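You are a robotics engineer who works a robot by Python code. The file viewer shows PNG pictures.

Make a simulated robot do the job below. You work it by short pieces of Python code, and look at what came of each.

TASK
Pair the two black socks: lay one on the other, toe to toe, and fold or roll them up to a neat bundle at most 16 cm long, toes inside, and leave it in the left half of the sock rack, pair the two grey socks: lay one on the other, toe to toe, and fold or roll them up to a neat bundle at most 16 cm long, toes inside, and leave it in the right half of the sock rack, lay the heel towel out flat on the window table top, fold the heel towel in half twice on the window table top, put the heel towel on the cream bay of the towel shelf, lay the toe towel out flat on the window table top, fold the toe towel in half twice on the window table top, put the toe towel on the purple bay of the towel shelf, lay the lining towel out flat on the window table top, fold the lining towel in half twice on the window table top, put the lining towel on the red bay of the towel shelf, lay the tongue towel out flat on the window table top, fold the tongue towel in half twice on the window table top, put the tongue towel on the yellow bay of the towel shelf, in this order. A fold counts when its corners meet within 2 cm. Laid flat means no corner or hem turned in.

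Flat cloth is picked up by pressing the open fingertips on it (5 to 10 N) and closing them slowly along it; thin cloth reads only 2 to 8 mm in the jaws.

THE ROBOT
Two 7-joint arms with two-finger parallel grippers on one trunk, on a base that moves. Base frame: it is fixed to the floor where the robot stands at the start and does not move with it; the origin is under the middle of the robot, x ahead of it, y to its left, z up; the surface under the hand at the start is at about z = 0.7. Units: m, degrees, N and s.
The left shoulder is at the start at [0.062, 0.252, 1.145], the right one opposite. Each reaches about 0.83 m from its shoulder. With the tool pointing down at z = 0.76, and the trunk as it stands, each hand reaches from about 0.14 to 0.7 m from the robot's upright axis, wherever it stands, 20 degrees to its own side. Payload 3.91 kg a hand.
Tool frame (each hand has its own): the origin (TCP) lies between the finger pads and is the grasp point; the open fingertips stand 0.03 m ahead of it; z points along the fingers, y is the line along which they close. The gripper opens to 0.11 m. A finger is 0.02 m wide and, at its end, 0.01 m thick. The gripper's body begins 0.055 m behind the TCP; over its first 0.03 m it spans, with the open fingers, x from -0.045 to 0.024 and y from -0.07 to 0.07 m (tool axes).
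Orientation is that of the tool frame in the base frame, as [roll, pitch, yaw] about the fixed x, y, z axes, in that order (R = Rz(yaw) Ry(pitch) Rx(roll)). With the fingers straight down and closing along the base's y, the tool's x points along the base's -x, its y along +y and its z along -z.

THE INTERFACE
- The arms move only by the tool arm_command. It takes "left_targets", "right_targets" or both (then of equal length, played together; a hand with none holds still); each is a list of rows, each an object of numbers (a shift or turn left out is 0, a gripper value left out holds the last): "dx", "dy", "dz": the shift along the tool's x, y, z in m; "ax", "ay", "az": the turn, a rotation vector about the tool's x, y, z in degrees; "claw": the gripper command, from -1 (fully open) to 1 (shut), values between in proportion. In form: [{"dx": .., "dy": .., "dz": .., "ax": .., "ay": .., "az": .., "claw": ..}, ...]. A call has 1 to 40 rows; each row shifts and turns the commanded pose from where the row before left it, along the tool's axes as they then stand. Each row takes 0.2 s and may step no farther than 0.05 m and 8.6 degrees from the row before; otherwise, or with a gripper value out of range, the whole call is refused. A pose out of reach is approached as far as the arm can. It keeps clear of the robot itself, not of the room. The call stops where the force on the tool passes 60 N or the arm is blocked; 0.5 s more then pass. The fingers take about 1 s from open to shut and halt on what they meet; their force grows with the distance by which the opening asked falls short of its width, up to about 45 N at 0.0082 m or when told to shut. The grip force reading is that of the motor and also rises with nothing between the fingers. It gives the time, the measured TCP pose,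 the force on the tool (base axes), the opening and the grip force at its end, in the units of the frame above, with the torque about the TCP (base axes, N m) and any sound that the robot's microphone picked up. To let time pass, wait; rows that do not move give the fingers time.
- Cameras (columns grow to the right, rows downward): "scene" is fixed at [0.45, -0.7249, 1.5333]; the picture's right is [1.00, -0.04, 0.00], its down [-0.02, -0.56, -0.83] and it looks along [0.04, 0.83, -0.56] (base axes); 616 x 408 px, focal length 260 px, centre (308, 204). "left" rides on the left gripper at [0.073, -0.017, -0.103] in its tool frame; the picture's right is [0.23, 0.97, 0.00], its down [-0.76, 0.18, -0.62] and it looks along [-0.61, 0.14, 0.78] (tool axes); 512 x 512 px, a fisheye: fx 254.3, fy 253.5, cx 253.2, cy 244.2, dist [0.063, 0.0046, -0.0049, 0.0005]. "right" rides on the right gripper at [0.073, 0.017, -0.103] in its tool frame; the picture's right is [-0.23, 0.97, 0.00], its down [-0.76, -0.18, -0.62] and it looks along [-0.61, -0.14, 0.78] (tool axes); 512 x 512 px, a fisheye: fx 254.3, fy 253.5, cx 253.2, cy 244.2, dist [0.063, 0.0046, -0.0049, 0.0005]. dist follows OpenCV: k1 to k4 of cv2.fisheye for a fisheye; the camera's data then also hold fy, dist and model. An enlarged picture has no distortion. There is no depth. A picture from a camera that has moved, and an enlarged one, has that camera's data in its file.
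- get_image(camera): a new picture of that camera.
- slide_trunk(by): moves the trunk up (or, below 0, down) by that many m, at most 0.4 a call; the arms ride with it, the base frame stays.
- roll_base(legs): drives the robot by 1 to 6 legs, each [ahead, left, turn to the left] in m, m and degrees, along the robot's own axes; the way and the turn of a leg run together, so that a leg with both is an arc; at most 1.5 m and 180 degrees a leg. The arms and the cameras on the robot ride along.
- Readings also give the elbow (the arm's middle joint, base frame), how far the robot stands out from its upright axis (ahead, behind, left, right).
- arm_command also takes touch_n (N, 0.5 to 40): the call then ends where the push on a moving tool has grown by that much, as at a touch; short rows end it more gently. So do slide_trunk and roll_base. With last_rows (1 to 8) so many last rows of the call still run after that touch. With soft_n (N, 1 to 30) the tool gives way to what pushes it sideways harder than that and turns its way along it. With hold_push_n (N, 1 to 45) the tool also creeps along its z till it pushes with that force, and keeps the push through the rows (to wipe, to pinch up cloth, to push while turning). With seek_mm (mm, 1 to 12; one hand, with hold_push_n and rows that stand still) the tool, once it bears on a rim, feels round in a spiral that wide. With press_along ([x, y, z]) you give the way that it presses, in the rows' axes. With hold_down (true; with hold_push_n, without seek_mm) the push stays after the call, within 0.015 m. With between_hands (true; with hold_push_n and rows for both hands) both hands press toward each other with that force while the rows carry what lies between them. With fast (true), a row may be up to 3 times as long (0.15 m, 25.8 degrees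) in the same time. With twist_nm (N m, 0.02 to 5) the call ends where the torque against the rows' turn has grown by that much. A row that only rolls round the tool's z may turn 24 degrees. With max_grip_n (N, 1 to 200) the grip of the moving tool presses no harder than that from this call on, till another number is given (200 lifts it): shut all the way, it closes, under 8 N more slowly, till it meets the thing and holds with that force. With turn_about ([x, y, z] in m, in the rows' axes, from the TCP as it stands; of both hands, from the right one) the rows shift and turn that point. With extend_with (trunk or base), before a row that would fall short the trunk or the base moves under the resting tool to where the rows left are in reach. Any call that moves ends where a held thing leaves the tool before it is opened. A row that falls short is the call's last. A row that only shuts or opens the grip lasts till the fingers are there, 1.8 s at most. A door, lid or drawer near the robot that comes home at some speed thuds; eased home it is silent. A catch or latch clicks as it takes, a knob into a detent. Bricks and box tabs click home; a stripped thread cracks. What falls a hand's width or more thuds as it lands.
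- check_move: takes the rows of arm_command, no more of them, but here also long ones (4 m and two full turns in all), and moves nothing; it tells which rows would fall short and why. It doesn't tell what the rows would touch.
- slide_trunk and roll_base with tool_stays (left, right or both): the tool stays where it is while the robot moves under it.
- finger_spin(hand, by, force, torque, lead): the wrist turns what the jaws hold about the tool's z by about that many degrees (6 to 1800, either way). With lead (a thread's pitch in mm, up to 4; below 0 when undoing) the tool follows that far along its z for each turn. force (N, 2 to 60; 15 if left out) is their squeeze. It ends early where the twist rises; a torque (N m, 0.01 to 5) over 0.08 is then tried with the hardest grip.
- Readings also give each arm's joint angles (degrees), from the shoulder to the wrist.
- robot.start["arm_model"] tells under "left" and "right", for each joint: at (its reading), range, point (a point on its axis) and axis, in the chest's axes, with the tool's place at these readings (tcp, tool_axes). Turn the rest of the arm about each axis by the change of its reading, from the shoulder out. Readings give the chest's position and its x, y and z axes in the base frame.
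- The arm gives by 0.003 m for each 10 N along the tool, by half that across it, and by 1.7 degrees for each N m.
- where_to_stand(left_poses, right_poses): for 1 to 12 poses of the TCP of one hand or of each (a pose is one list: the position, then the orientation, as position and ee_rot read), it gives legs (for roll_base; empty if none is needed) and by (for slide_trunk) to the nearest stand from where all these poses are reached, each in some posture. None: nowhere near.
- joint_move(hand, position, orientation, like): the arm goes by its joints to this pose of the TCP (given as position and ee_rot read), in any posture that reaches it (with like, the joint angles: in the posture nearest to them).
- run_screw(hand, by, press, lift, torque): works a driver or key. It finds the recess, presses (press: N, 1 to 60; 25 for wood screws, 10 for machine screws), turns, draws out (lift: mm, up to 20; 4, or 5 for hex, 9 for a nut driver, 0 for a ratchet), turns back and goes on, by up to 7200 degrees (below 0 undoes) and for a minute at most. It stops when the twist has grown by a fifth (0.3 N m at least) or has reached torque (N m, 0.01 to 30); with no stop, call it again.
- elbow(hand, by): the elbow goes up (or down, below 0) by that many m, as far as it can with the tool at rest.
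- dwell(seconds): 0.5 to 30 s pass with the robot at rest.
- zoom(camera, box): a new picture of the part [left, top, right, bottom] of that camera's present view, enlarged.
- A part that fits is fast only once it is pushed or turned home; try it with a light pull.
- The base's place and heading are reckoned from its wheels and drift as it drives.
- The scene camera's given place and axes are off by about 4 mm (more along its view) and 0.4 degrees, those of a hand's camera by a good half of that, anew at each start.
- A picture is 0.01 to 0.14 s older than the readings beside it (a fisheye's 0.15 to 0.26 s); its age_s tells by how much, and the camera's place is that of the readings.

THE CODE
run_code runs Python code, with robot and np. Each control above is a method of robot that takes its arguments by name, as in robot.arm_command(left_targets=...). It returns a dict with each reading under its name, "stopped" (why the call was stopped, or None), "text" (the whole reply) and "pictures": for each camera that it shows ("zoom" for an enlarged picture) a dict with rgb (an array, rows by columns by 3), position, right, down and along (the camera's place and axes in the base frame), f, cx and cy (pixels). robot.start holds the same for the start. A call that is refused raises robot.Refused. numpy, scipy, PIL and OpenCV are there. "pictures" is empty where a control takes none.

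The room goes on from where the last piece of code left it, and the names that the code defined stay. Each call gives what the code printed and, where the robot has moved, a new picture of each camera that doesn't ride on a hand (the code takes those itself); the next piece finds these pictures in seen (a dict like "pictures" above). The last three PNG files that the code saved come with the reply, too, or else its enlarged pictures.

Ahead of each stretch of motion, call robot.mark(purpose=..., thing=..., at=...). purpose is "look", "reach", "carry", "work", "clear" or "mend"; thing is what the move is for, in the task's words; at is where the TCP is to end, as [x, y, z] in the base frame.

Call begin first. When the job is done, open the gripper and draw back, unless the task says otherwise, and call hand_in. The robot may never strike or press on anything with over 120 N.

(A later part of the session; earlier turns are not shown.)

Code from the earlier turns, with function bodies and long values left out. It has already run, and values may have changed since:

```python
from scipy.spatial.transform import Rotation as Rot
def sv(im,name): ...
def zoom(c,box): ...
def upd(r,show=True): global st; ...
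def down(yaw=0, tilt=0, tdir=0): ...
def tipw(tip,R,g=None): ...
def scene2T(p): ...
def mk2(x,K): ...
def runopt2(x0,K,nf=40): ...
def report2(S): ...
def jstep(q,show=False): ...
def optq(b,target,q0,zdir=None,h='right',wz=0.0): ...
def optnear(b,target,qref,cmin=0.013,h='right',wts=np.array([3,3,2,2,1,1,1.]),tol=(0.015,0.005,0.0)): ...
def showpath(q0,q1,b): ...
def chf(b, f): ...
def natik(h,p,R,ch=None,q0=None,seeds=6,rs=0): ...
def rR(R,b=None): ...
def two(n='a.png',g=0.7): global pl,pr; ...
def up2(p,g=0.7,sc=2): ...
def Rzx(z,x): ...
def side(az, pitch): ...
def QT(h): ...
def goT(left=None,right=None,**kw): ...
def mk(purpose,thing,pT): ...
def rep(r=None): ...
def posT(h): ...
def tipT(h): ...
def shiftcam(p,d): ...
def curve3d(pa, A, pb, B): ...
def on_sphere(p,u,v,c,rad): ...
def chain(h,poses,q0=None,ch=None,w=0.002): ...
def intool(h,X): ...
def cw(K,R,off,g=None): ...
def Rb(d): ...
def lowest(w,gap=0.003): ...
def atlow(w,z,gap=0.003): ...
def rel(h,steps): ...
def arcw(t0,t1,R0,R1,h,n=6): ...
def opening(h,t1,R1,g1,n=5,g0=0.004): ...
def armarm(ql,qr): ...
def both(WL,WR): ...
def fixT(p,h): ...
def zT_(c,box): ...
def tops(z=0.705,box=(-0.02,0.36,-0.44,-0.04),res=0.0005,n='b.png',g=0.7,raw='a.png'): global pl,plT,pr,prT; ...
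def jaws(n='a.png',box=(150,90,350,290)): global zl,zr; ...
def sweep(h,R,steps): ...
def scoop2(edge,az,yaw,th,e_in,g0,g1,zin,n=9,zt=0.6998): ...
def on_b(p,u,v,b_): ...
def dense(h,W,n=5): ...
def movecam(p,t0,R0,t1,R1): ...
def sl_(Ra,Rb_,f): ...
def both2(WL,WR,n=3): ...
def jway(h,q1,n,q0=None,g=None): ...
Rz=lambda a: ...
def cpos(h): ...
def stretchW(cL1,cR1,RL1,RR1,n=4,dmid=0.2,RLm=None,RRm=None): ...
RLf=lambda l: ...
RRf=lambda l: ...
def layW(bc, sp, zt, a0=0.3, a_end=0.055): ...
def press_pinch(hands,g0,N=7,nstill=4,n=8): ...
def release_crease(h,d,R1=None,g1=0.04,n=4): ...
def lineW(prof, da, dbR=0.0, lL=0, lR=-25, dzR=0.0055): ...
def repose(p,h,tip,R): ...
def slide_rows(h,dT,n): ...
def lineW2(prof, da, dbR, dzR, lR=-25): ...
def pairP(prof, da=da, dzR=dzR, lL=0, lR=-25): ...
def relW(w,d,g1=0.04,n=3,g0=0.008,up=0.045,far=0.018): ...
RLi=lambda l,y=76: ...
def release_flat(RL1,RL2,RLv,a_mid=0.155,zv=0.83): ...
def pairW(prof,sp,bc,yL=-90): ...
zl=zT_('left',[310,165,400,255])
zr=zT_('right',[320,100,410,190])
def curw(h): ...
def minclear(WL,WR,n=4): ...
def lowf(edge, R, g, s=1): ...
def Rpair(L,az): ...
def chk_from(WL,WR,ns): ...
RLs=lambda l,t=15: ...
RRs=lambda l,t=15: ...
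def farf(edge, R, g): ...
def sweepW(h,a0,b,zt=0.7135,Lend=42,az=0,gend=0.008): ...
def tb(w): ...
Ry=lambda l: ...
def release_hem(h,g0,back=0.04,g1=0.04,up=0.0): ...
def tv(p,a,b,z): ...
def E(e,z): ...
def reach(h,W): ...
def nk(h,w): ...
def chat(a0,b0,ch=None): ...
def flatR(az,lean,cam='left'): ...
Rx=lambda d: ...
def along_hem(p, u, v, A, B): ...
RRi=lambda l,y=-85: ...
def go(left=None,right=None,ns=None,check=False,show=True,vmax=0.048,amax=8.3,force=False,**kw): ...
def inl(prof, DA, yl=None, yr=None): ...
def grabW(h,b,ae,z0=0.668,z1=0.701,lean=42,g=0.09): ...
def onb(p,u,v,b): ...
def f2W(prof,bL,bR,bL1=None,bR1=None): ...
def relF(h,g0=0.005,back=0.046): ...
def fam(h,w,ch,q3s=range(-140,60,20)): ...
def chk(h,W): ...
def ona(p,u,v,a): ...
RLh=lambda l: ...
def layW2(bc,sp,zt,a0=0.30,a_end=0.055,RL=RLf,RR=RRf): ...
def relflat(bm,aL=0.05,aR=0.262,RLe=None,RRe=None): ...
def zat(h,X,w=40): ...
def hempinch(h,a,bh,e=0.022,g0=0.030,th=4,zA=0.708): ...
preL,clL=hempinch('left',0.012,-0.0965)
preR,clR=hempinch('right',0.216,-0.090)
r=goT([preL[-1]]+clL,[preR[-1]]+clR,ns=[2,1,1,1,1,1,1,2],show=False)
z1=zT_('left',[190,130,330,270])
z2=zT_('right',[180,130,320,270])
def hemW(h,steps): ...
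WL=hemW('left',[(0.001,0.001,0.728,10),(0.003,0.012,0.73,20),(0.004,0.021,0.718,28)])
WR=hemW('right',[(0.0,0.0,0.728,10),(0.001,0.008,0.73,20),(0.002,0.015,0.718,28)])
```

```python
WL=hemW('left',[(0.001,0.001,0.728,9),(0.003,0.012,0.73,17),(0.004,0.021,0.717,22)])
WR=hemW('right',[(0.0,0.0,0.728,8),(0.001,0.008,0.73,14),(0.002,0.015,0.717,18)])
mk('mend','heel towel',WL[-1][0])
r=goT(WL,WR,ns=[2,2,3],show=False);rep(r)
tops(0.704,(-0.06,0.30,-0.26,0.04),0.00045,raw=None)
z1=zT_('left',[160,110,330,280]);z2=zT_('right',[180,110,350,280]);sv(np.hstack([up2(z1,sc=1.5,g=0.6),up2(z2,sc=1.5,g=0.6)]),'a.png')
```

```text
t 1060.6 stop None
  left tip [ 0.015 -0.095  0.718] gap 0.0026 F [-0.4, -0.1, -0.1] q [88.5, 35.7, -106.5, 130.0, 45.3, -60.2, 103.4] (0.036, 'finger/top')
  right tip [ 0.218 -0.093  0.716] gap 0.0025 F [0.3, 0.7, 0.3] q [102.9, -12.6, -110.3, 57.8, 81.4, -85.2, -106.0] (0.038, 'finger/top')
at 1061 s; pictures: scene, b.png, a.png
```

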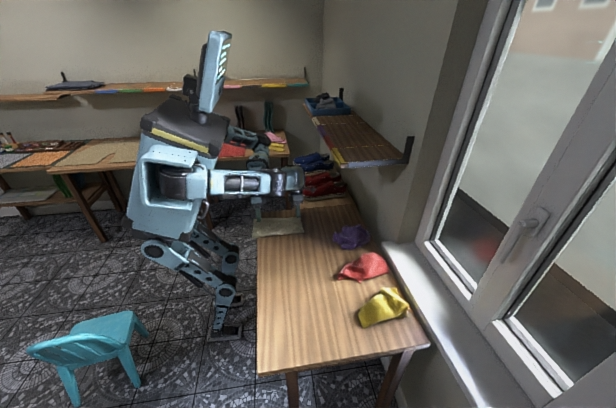

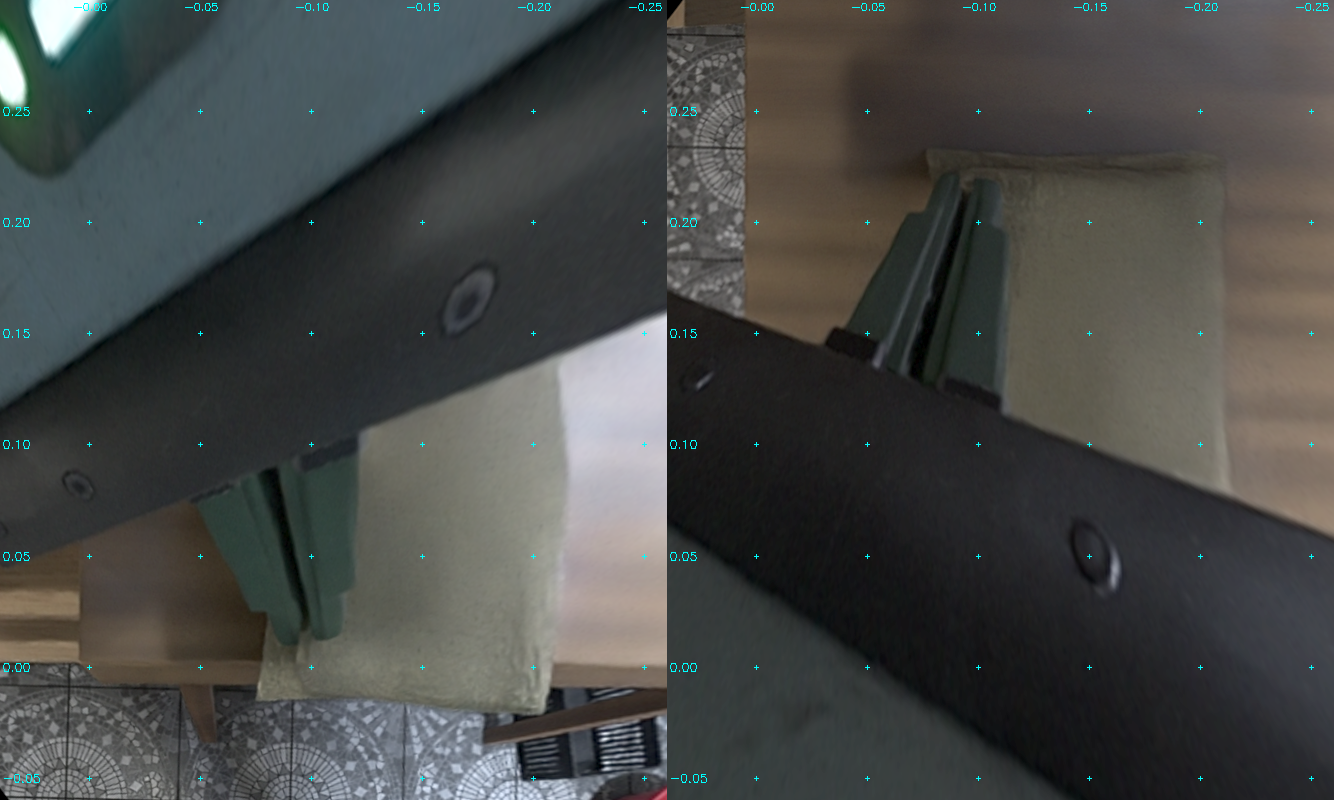

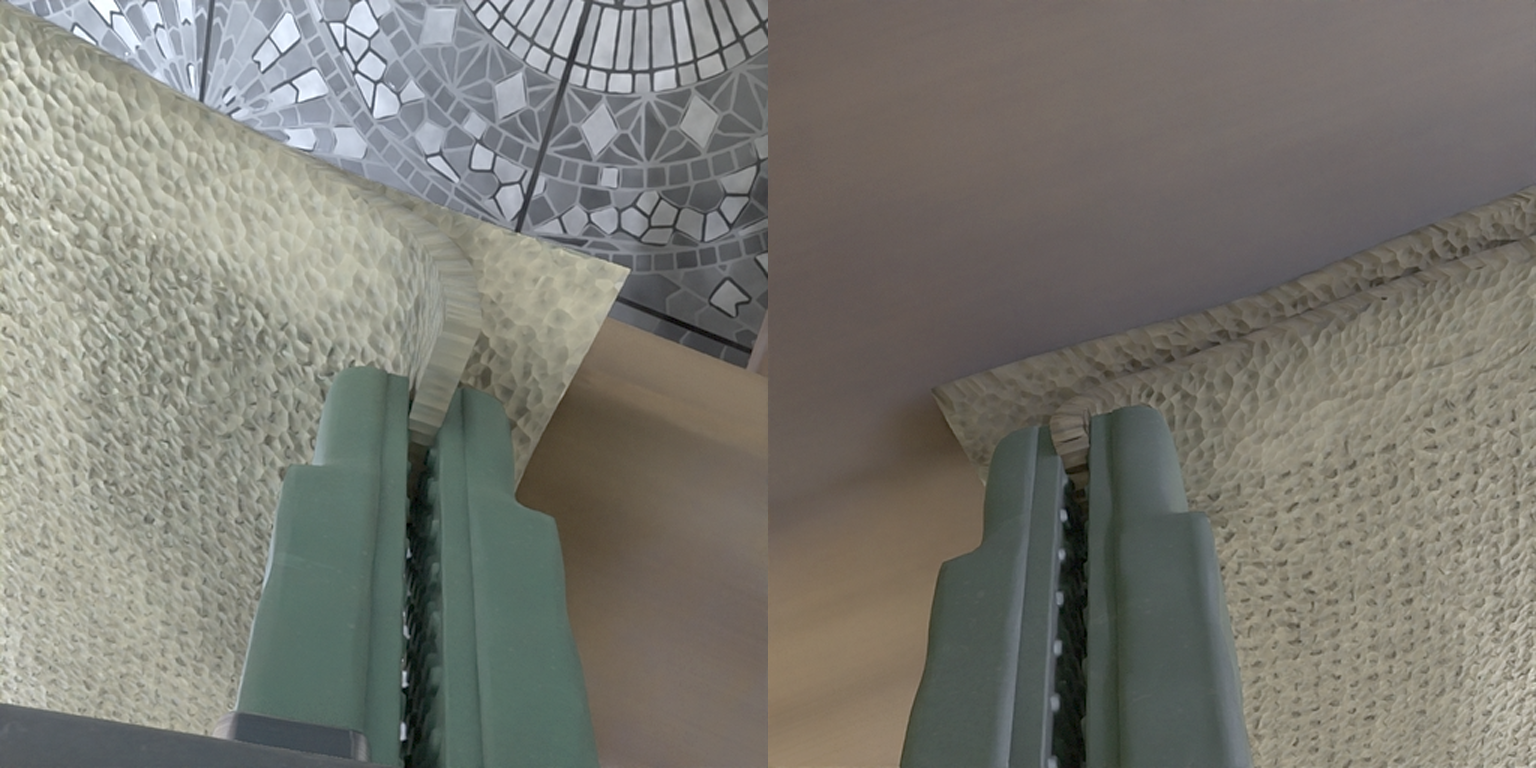

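```python
WL=relW(curw('left'),(0,1,0),up=0.03,g0=0.004);WR=relW(curw('right'),(0,1,0),up=0.03,g0=0.004)
WL[-1]=tipw(tipT('left')+[0,0.012,0.035],Rot.from_euler('x',-10,degrees=True)*down(0));WR[-1]=tipw(tipT('right')+[-0.003,0.008,0.037],Rot.from_euler('x',-8,degrees=True)*down(180))
mk('clear','heel towel',WL[-1][0])
r=goT(WL,WR,ns=[1,1,1,2],show=False);rep(r)
tops(0.707,(-0.06,0.30,-0.26,0.04),0.00045,raw=None)
z1=zat('left',[-0.015,-0.09,0.705],55);z2=zat('right',[0.225,-0.09,0.705],55);sv(np.hstack([up2(z1,sc=1.5,g=0.6),up2(z2,sc=1.5,g=0.6)]),'a.png');print(z1['position'],z2['position'])
```

```text
t 1062.1 stop None
  left tip [ 0.016 -0.084  0.752] gap 0.0399 F [0.5, -0.2, 0.1] q [95.1, 29.1, -105.0, 132.6, 55.0, -75.9, 109.2] (0.078, 'finger/top')
  right tip [ 0.215 -0.086  0.754] gap 0.0403 F [-1.0, 0.1, 0.7] q [107.1, -5.1, -106.2, 70.5, 83.3, -80.5, -102.8] (0.079, 'finger/top')
[-0.05713181 -0.0745433   0.88573655] [ 0.29017057 -0.08402561  0.88418196]
at 1062 s; pictures: scene, b.png, a.png
```

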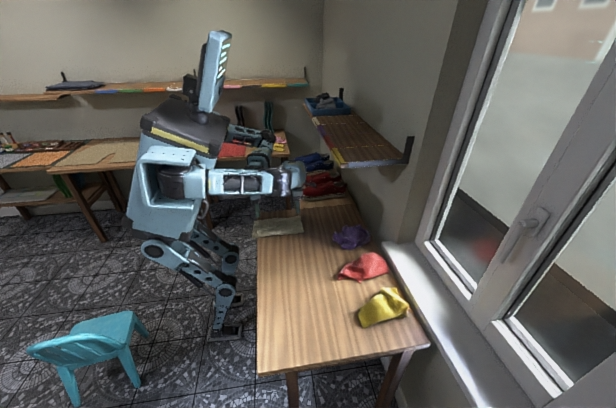

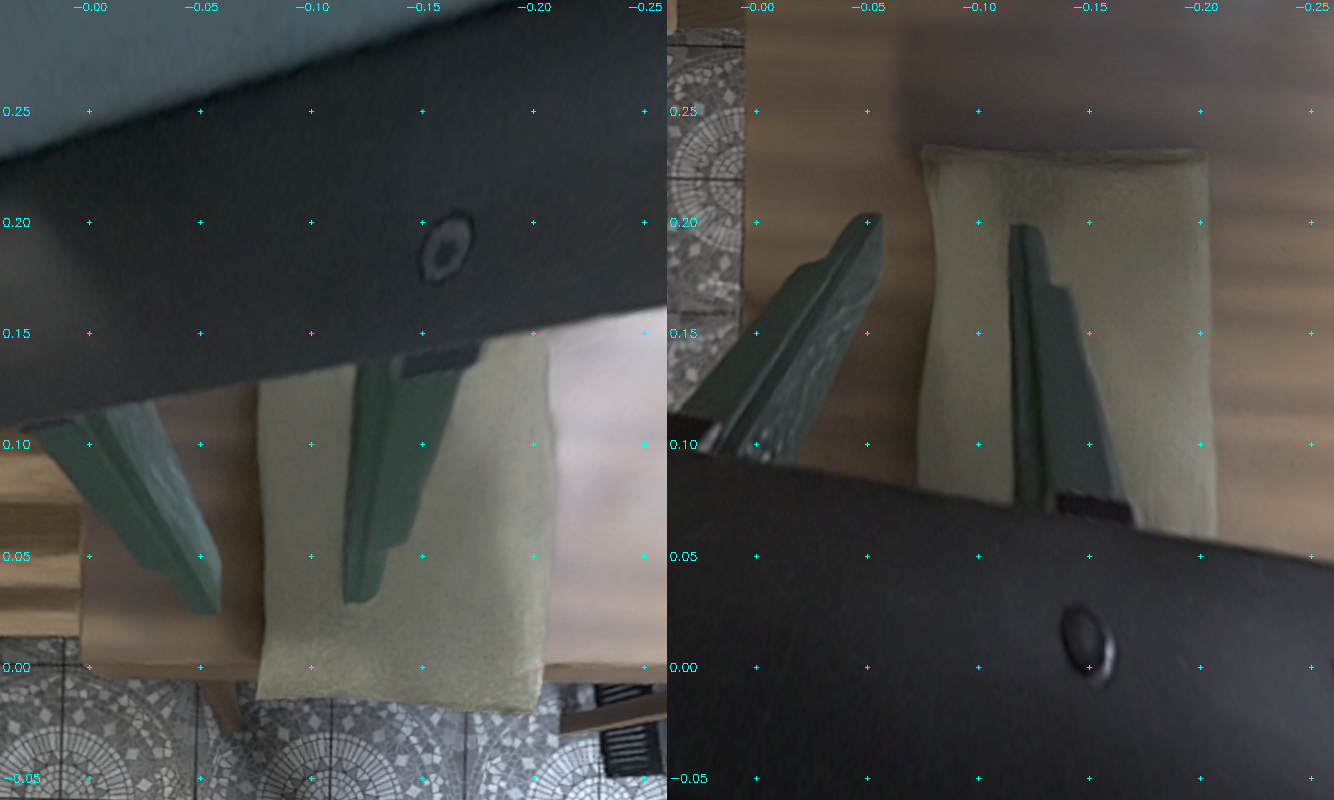

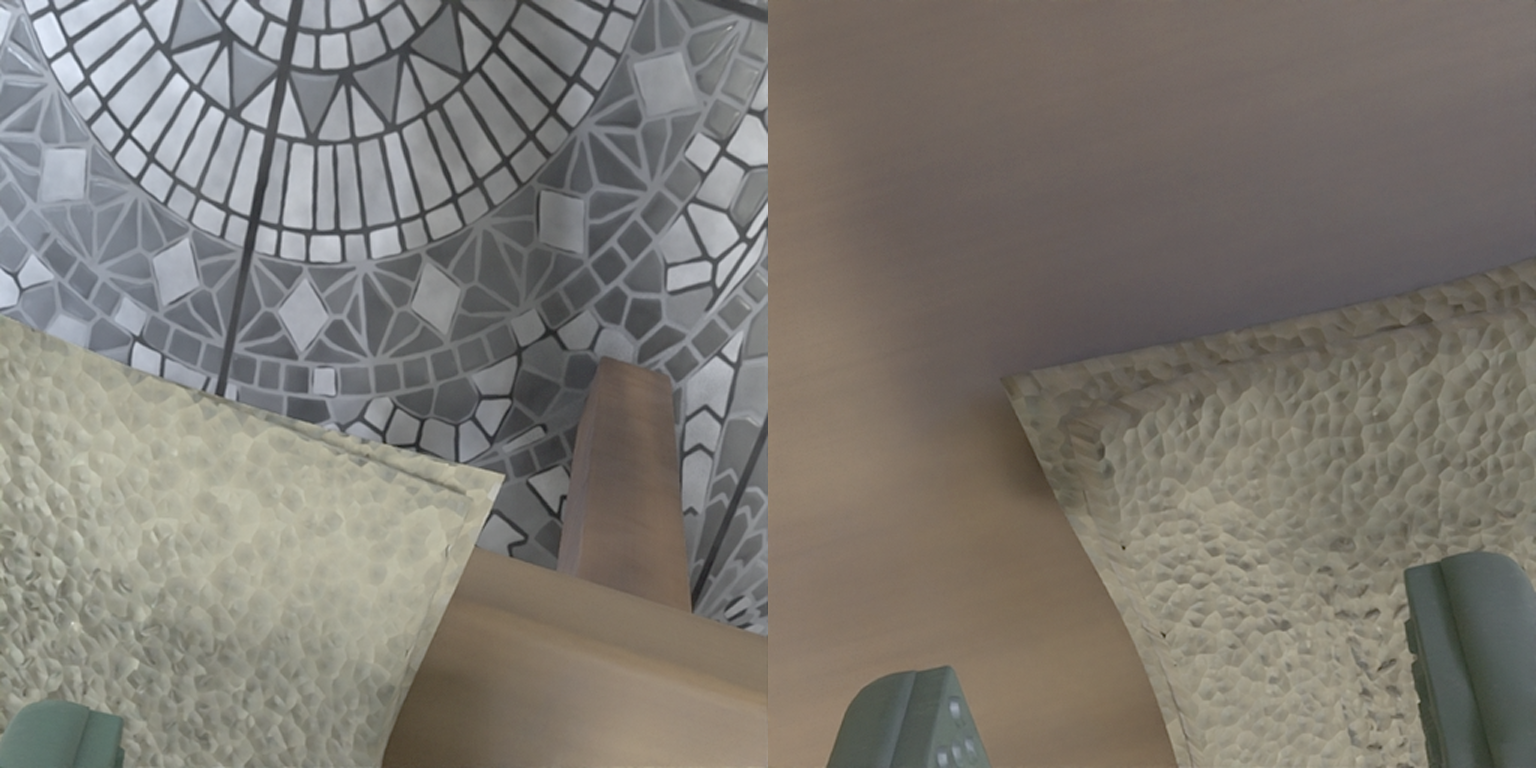

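```python
bL,bR=-0.091,-0.183
preL,clL=grabW('left',bL,-0.0055,z0=0.674,z1=0.704,g=0.082);preR,clR=grabW('right',bR,-0.007,z0=0.672,z1=0.704,g=0.086)
WL=[tipw((0.016,-0.084,0.762),Rb(6)*down(-28,8,-90),0.06),tipw((0.012,-0.086,0.758),Rb(14)*down(-58,12,-90)),tipw((0.004,bL,0.748),Rb(22)*down(-85,14,-90),0.082),lowf((-0.036,bL,0.702),RLs(34),0.082,-1)]+preL[1:]
WR=[tipw((0.18,-0.16,0.775),Rb(4)*down(155,5,90),0.06),tipw((0.11,-0.215,0.772),Rb(12)*down(125,12,90)),tipw((0.024,bR-0.015,0.752),Rb(22)*down(95,15,90),0.086),lowf((-0.04,bR,0.702),RRs(34),0.086,1)]+preR[1:]
minclear(WL,WR)
mk('reach','heel towel',WL[-1][0])
r=goT(WL,WR,ns=[4,4,4,3,2,2],show=False);rep(r)
jaws('b.png',box=(130,90,390,350))
```

```text
armarm (0.052, 'body', 'body', 15) L (0.012, 'finger/top', 23) R (0.012, 'finger/top', 23) err 0
t 1066.3 stop None
  left tip [ 0.024 -0.091  0.701] gap 0.0818 F [0.7, 0.0, 0.6] q [88.9, 14.6, -135.3, 130.9, -6.2, -96.5, 43.2] (0.012, 'finger/top')
  right tip [ 0.024 -0.185  0.701] gap 0.0866 F [0.1, -0.3, 0.3] q [71.9, 29.0, -118.0, 131.3, -16.6, -88.9, 20.9] (0.011, 'finger/top')
at 1066 s; pictures: scene, b.png
```

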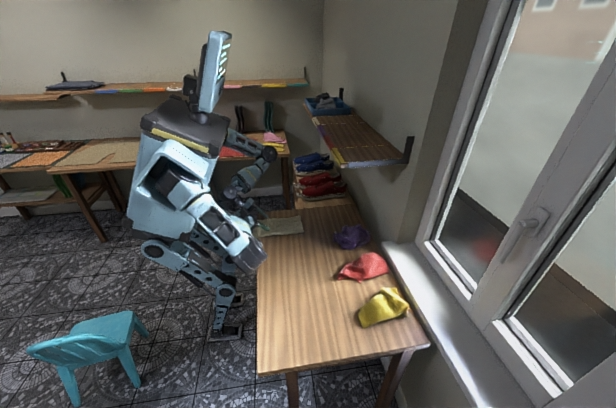

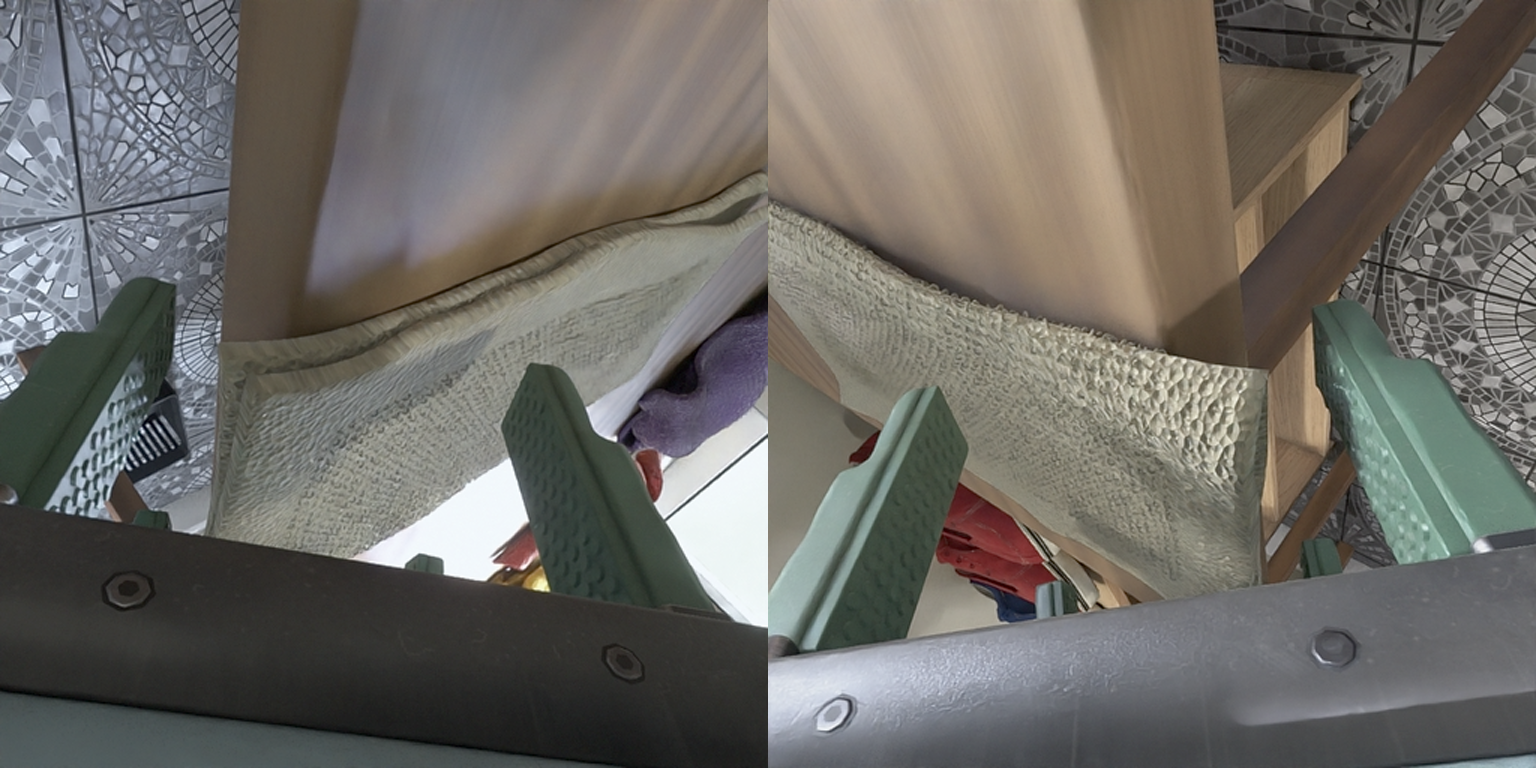

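```python
mk('work','heel towel',clL[-1][0])
r=goT(clL,clR,ns=[1,1,1,1,1,1,2],show=False);rep(r)
jaws('b.png',box=(170,110,350,290));pS=scene2T(zoom('scene',[255,200,315,240]));sv(up2(pS,sc=1.5),'a.png')
```

```text
t 1068.3 stop stopped in row 6 (right hand): the held thing left the tool; the commanded pose is now the measured one
  left tip [-0.001 -0.091  0.707] gap 0.007 F [1.7, 0.5, 1.8] q [78.5, 19.6, -129.4, 133.0, -14.4, -100.0, 33.4] (0.037, 'finger/top')
  right tip [-0.003 -0.181  0.707] gap 0.0141 F [-0.5, -0.2, -1.1] q [68.9, 27.1, -120.0, 133.4, -20.9, -94.7, 20.6] (0.038, 'finger/top')
at 1069 s; pictures: scene, b.png, a.png
```

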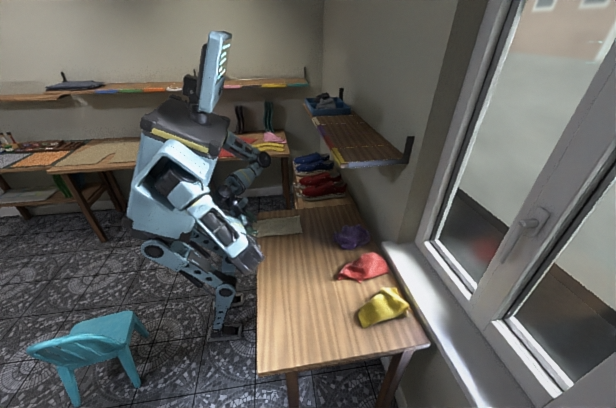

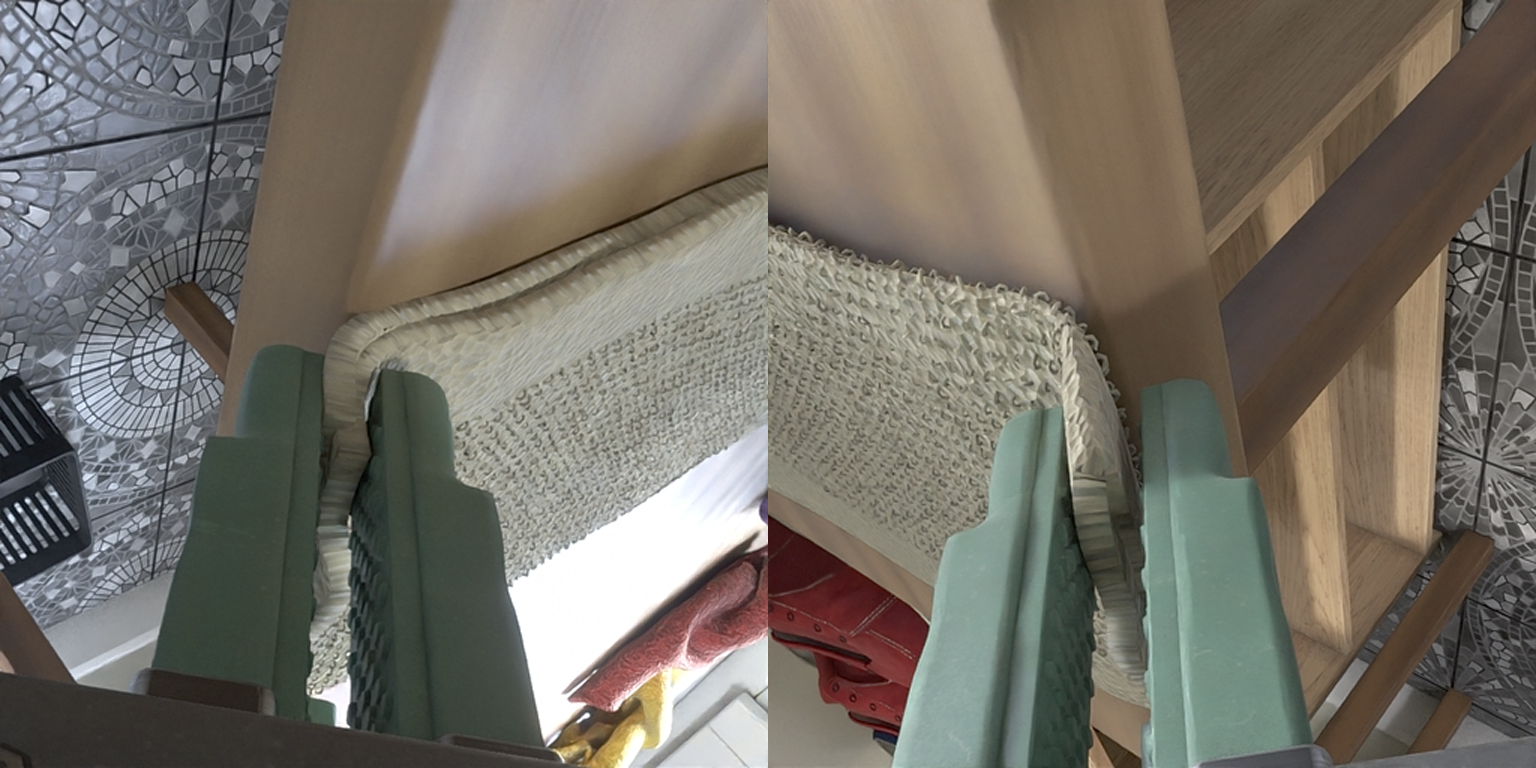

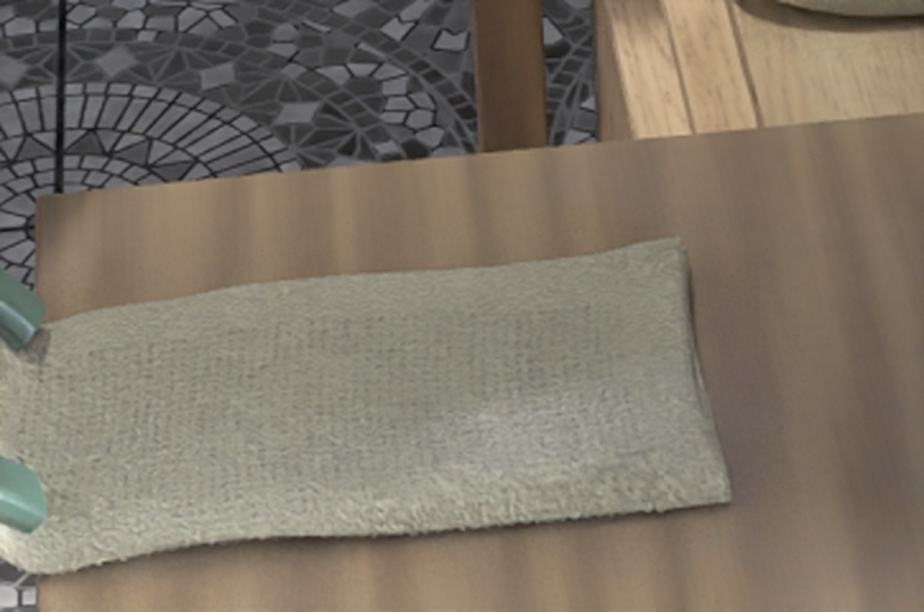

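```python
r=upd(robot.arm_command(left_targets=[dict(claw=1.0)]*2,right_targets=[dict(claw=1.0)]*2),False);rep(r)
jaws('b.png',box=(190,130,330,270));pS=scene2T(zoom('scene',[255,200,315,240]));sv(up2(pS,sc=1.5),'a.png')
```

```text
t 1074.0 stop None
  left tip [-0.001 -0.091  0.707] gap 0.007 F [0.3, 0.1, 3.3] q [78.5, 19.6, -129.4, 133.0, -14.3, -100.0, 33.4] (0.037, 'finger/top')
  right tip [-0.002 -0.181  0.709] gap 0.0048 F [0.7, -0.7, 3.2] q [68.9, 27.0, -120.1, 133.4, -21.4, -94.8, 20.6] (0.038, 'finger/top')
at 1074 s; pictures: scene, b.png, a.png
```

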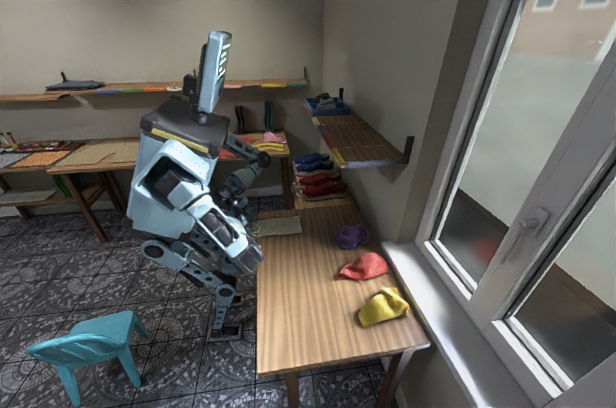

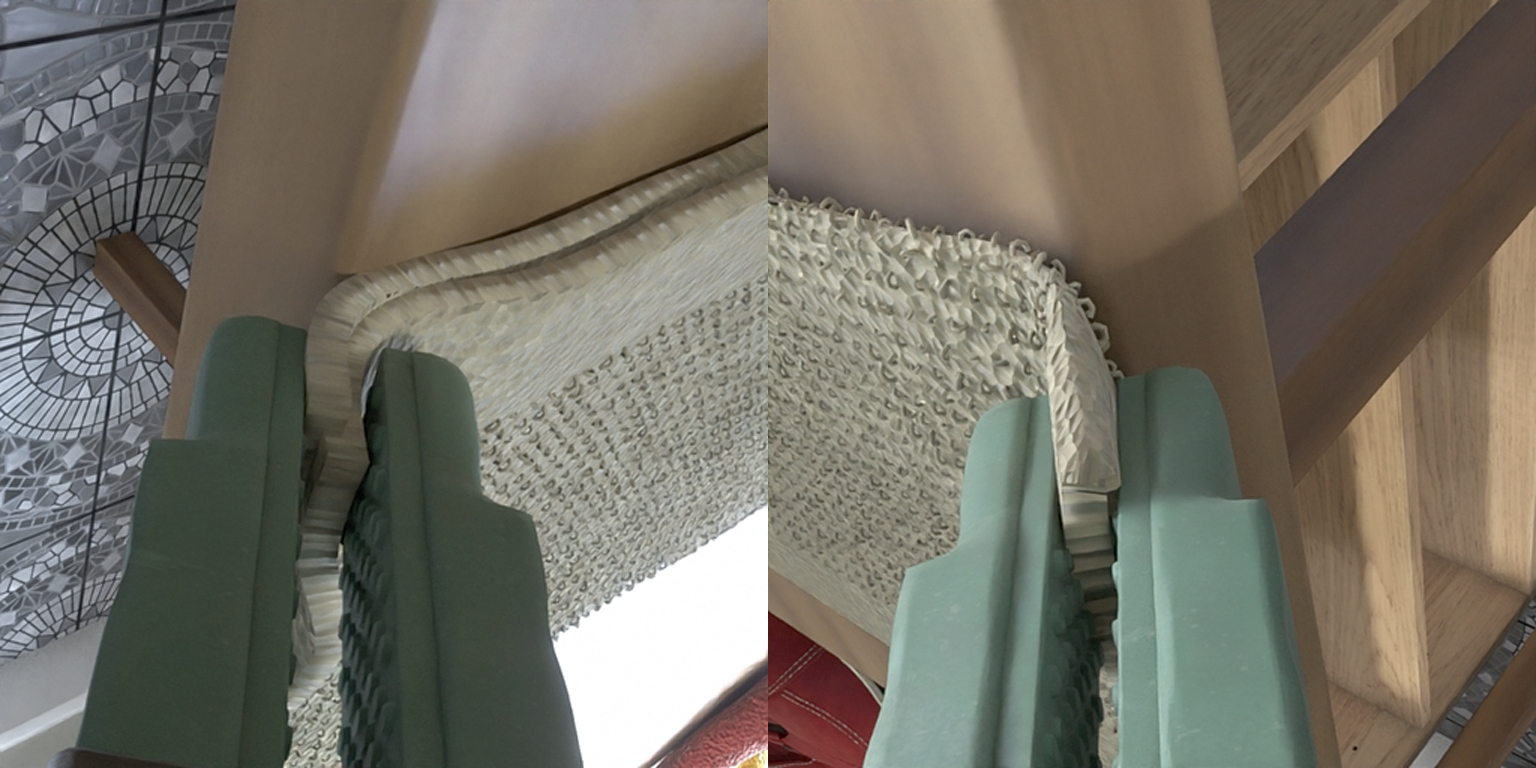

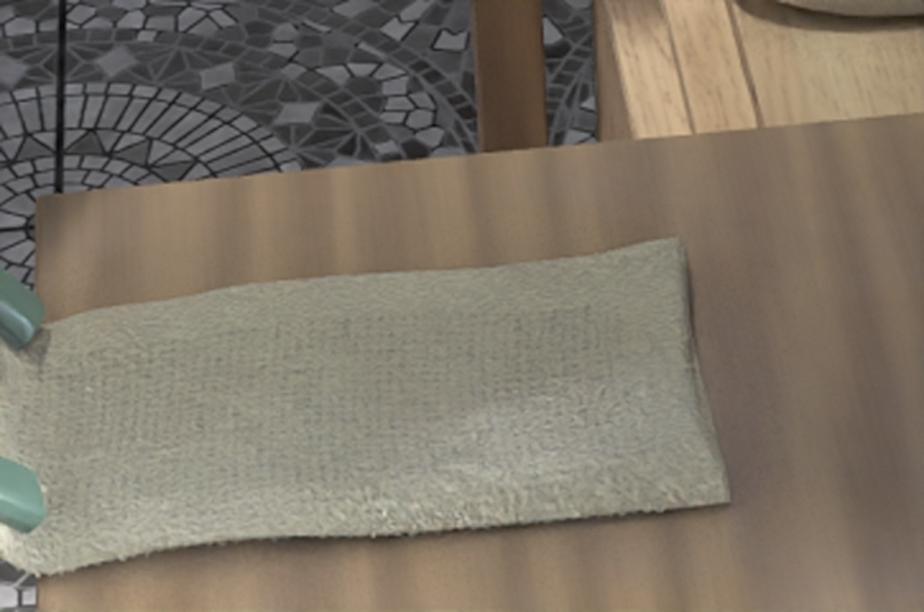

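```python
jaws()
tops(0.707,(-0.05,0.30,-0.30,0.02),0.00042,raw='c.png')
rep()
```

```text
t 1074.0 stop None
  left tip [-0.001 -0.091  0.707] gap 0.007 F [0.3, 0.1, 3.3] q [78.5, 19.6, -129.4, 133.0, -14.3, -100.0, 33.4] (0.037, 'finger/top')
  right tip [-0.002 -0.181  0.709] gap 0.0048 F [0.7, -0.7, 3.2] q [68.9, 27.0, -120.1, 133.4, -21.4, -94.8, 20.6] (0.038, 'finger/top')
at 1074 s; pictures: a.png, b.png, c.png
```

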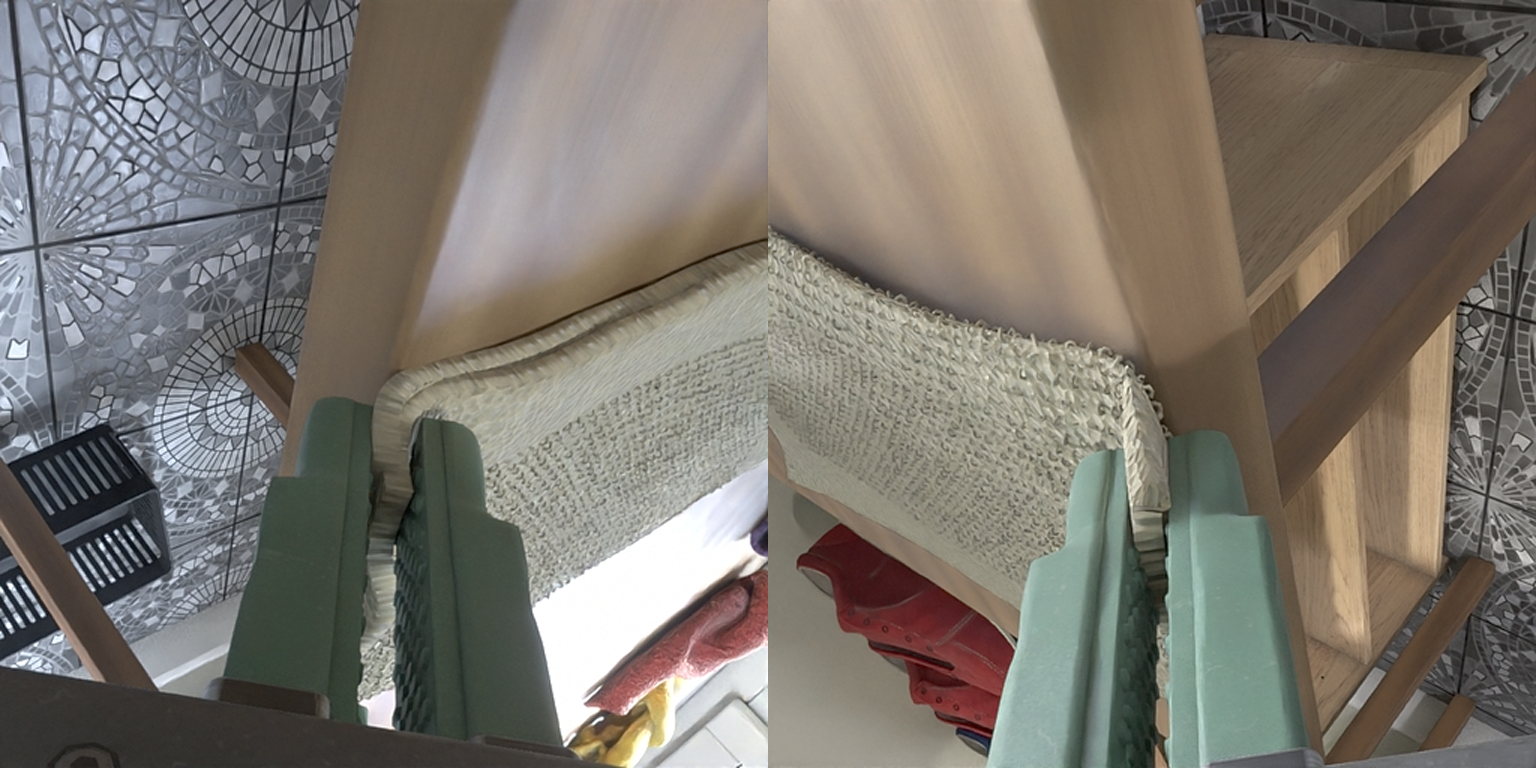

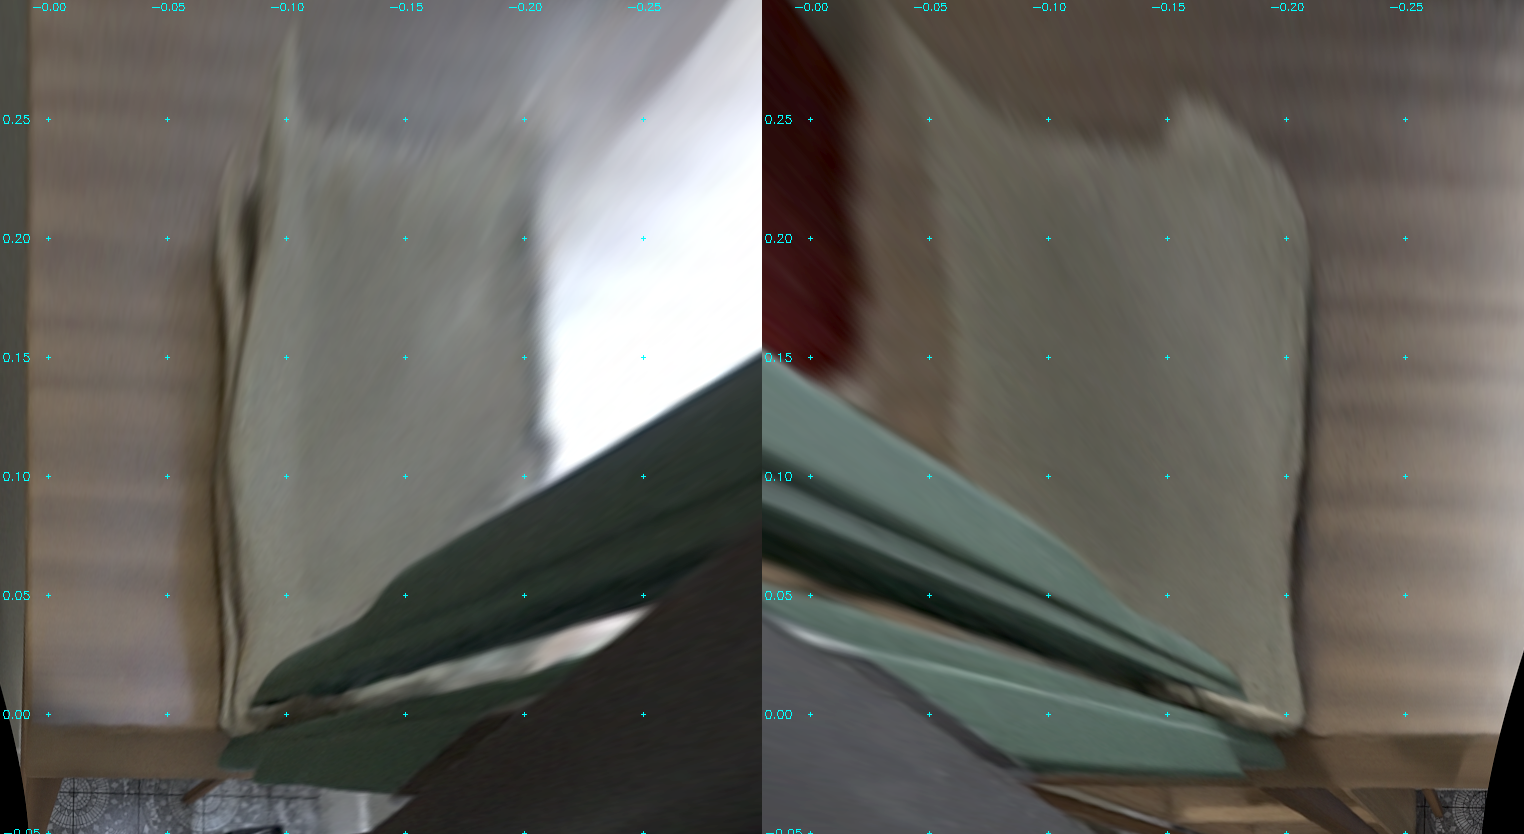

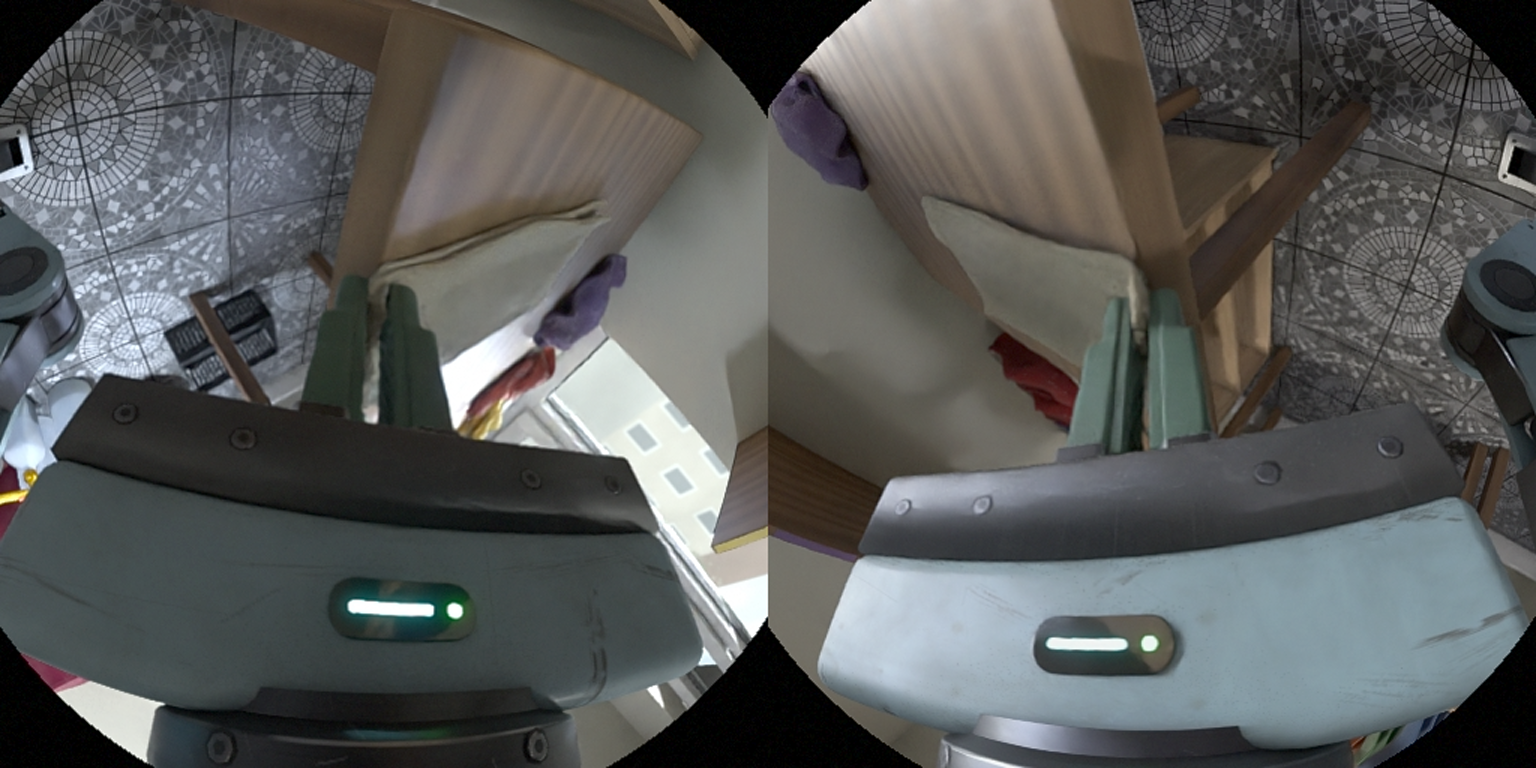

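```python
for nm,(u,v) in dict(l1=(388,478),l2=(385,540)).items():
    X=onb(zl,u/1.5,v/1.5,-0.077);print(nm,X.round(4),intool('left',X).round(4))
for nm,(u,v) in dict(r1=(1150-768,510),r2=(1150-768,555)).items():
    X=onb(zr,u/1.5,v/1.5,-0.199);print(nm,X.round(4),intool('right',X).round(4))
z1=zat('left',(0.22,-0.08,0.71),30);z2=zat('right',(0.22,-0.2,0.71),30)
z3=zat('left',tipT('left')+np.array([-0.01,0.014,0.01]),30);z4=zat('right',tipT('right')+np.array([-0.01,-0.018,0.01]),30)
sv(np.hstack([up2(z1,sc=1.5),up2(z2,sc=1.5)]),'a.png');sv(np.hstack([up2(z3,sc=1.5),up2(z4,sc=1.5)]),'b.png')
```

```text
l1 [-0.0175 -0.077   0.7213] [ 0.0084 -0.0027  0.0057]
l2 [-0.0255 -0.077   0.7306] [ 0.0051 -0.0023 -0.0062]
r1 [-0.0214 -0.199   0.7243] [0.0111 0.0038 0.0016]
r2 [-0.0268 -0.199   0.7307] [ 0.0089  0.0033 -0.0065]
at 1074 s; pictures: a.png, b.png
```

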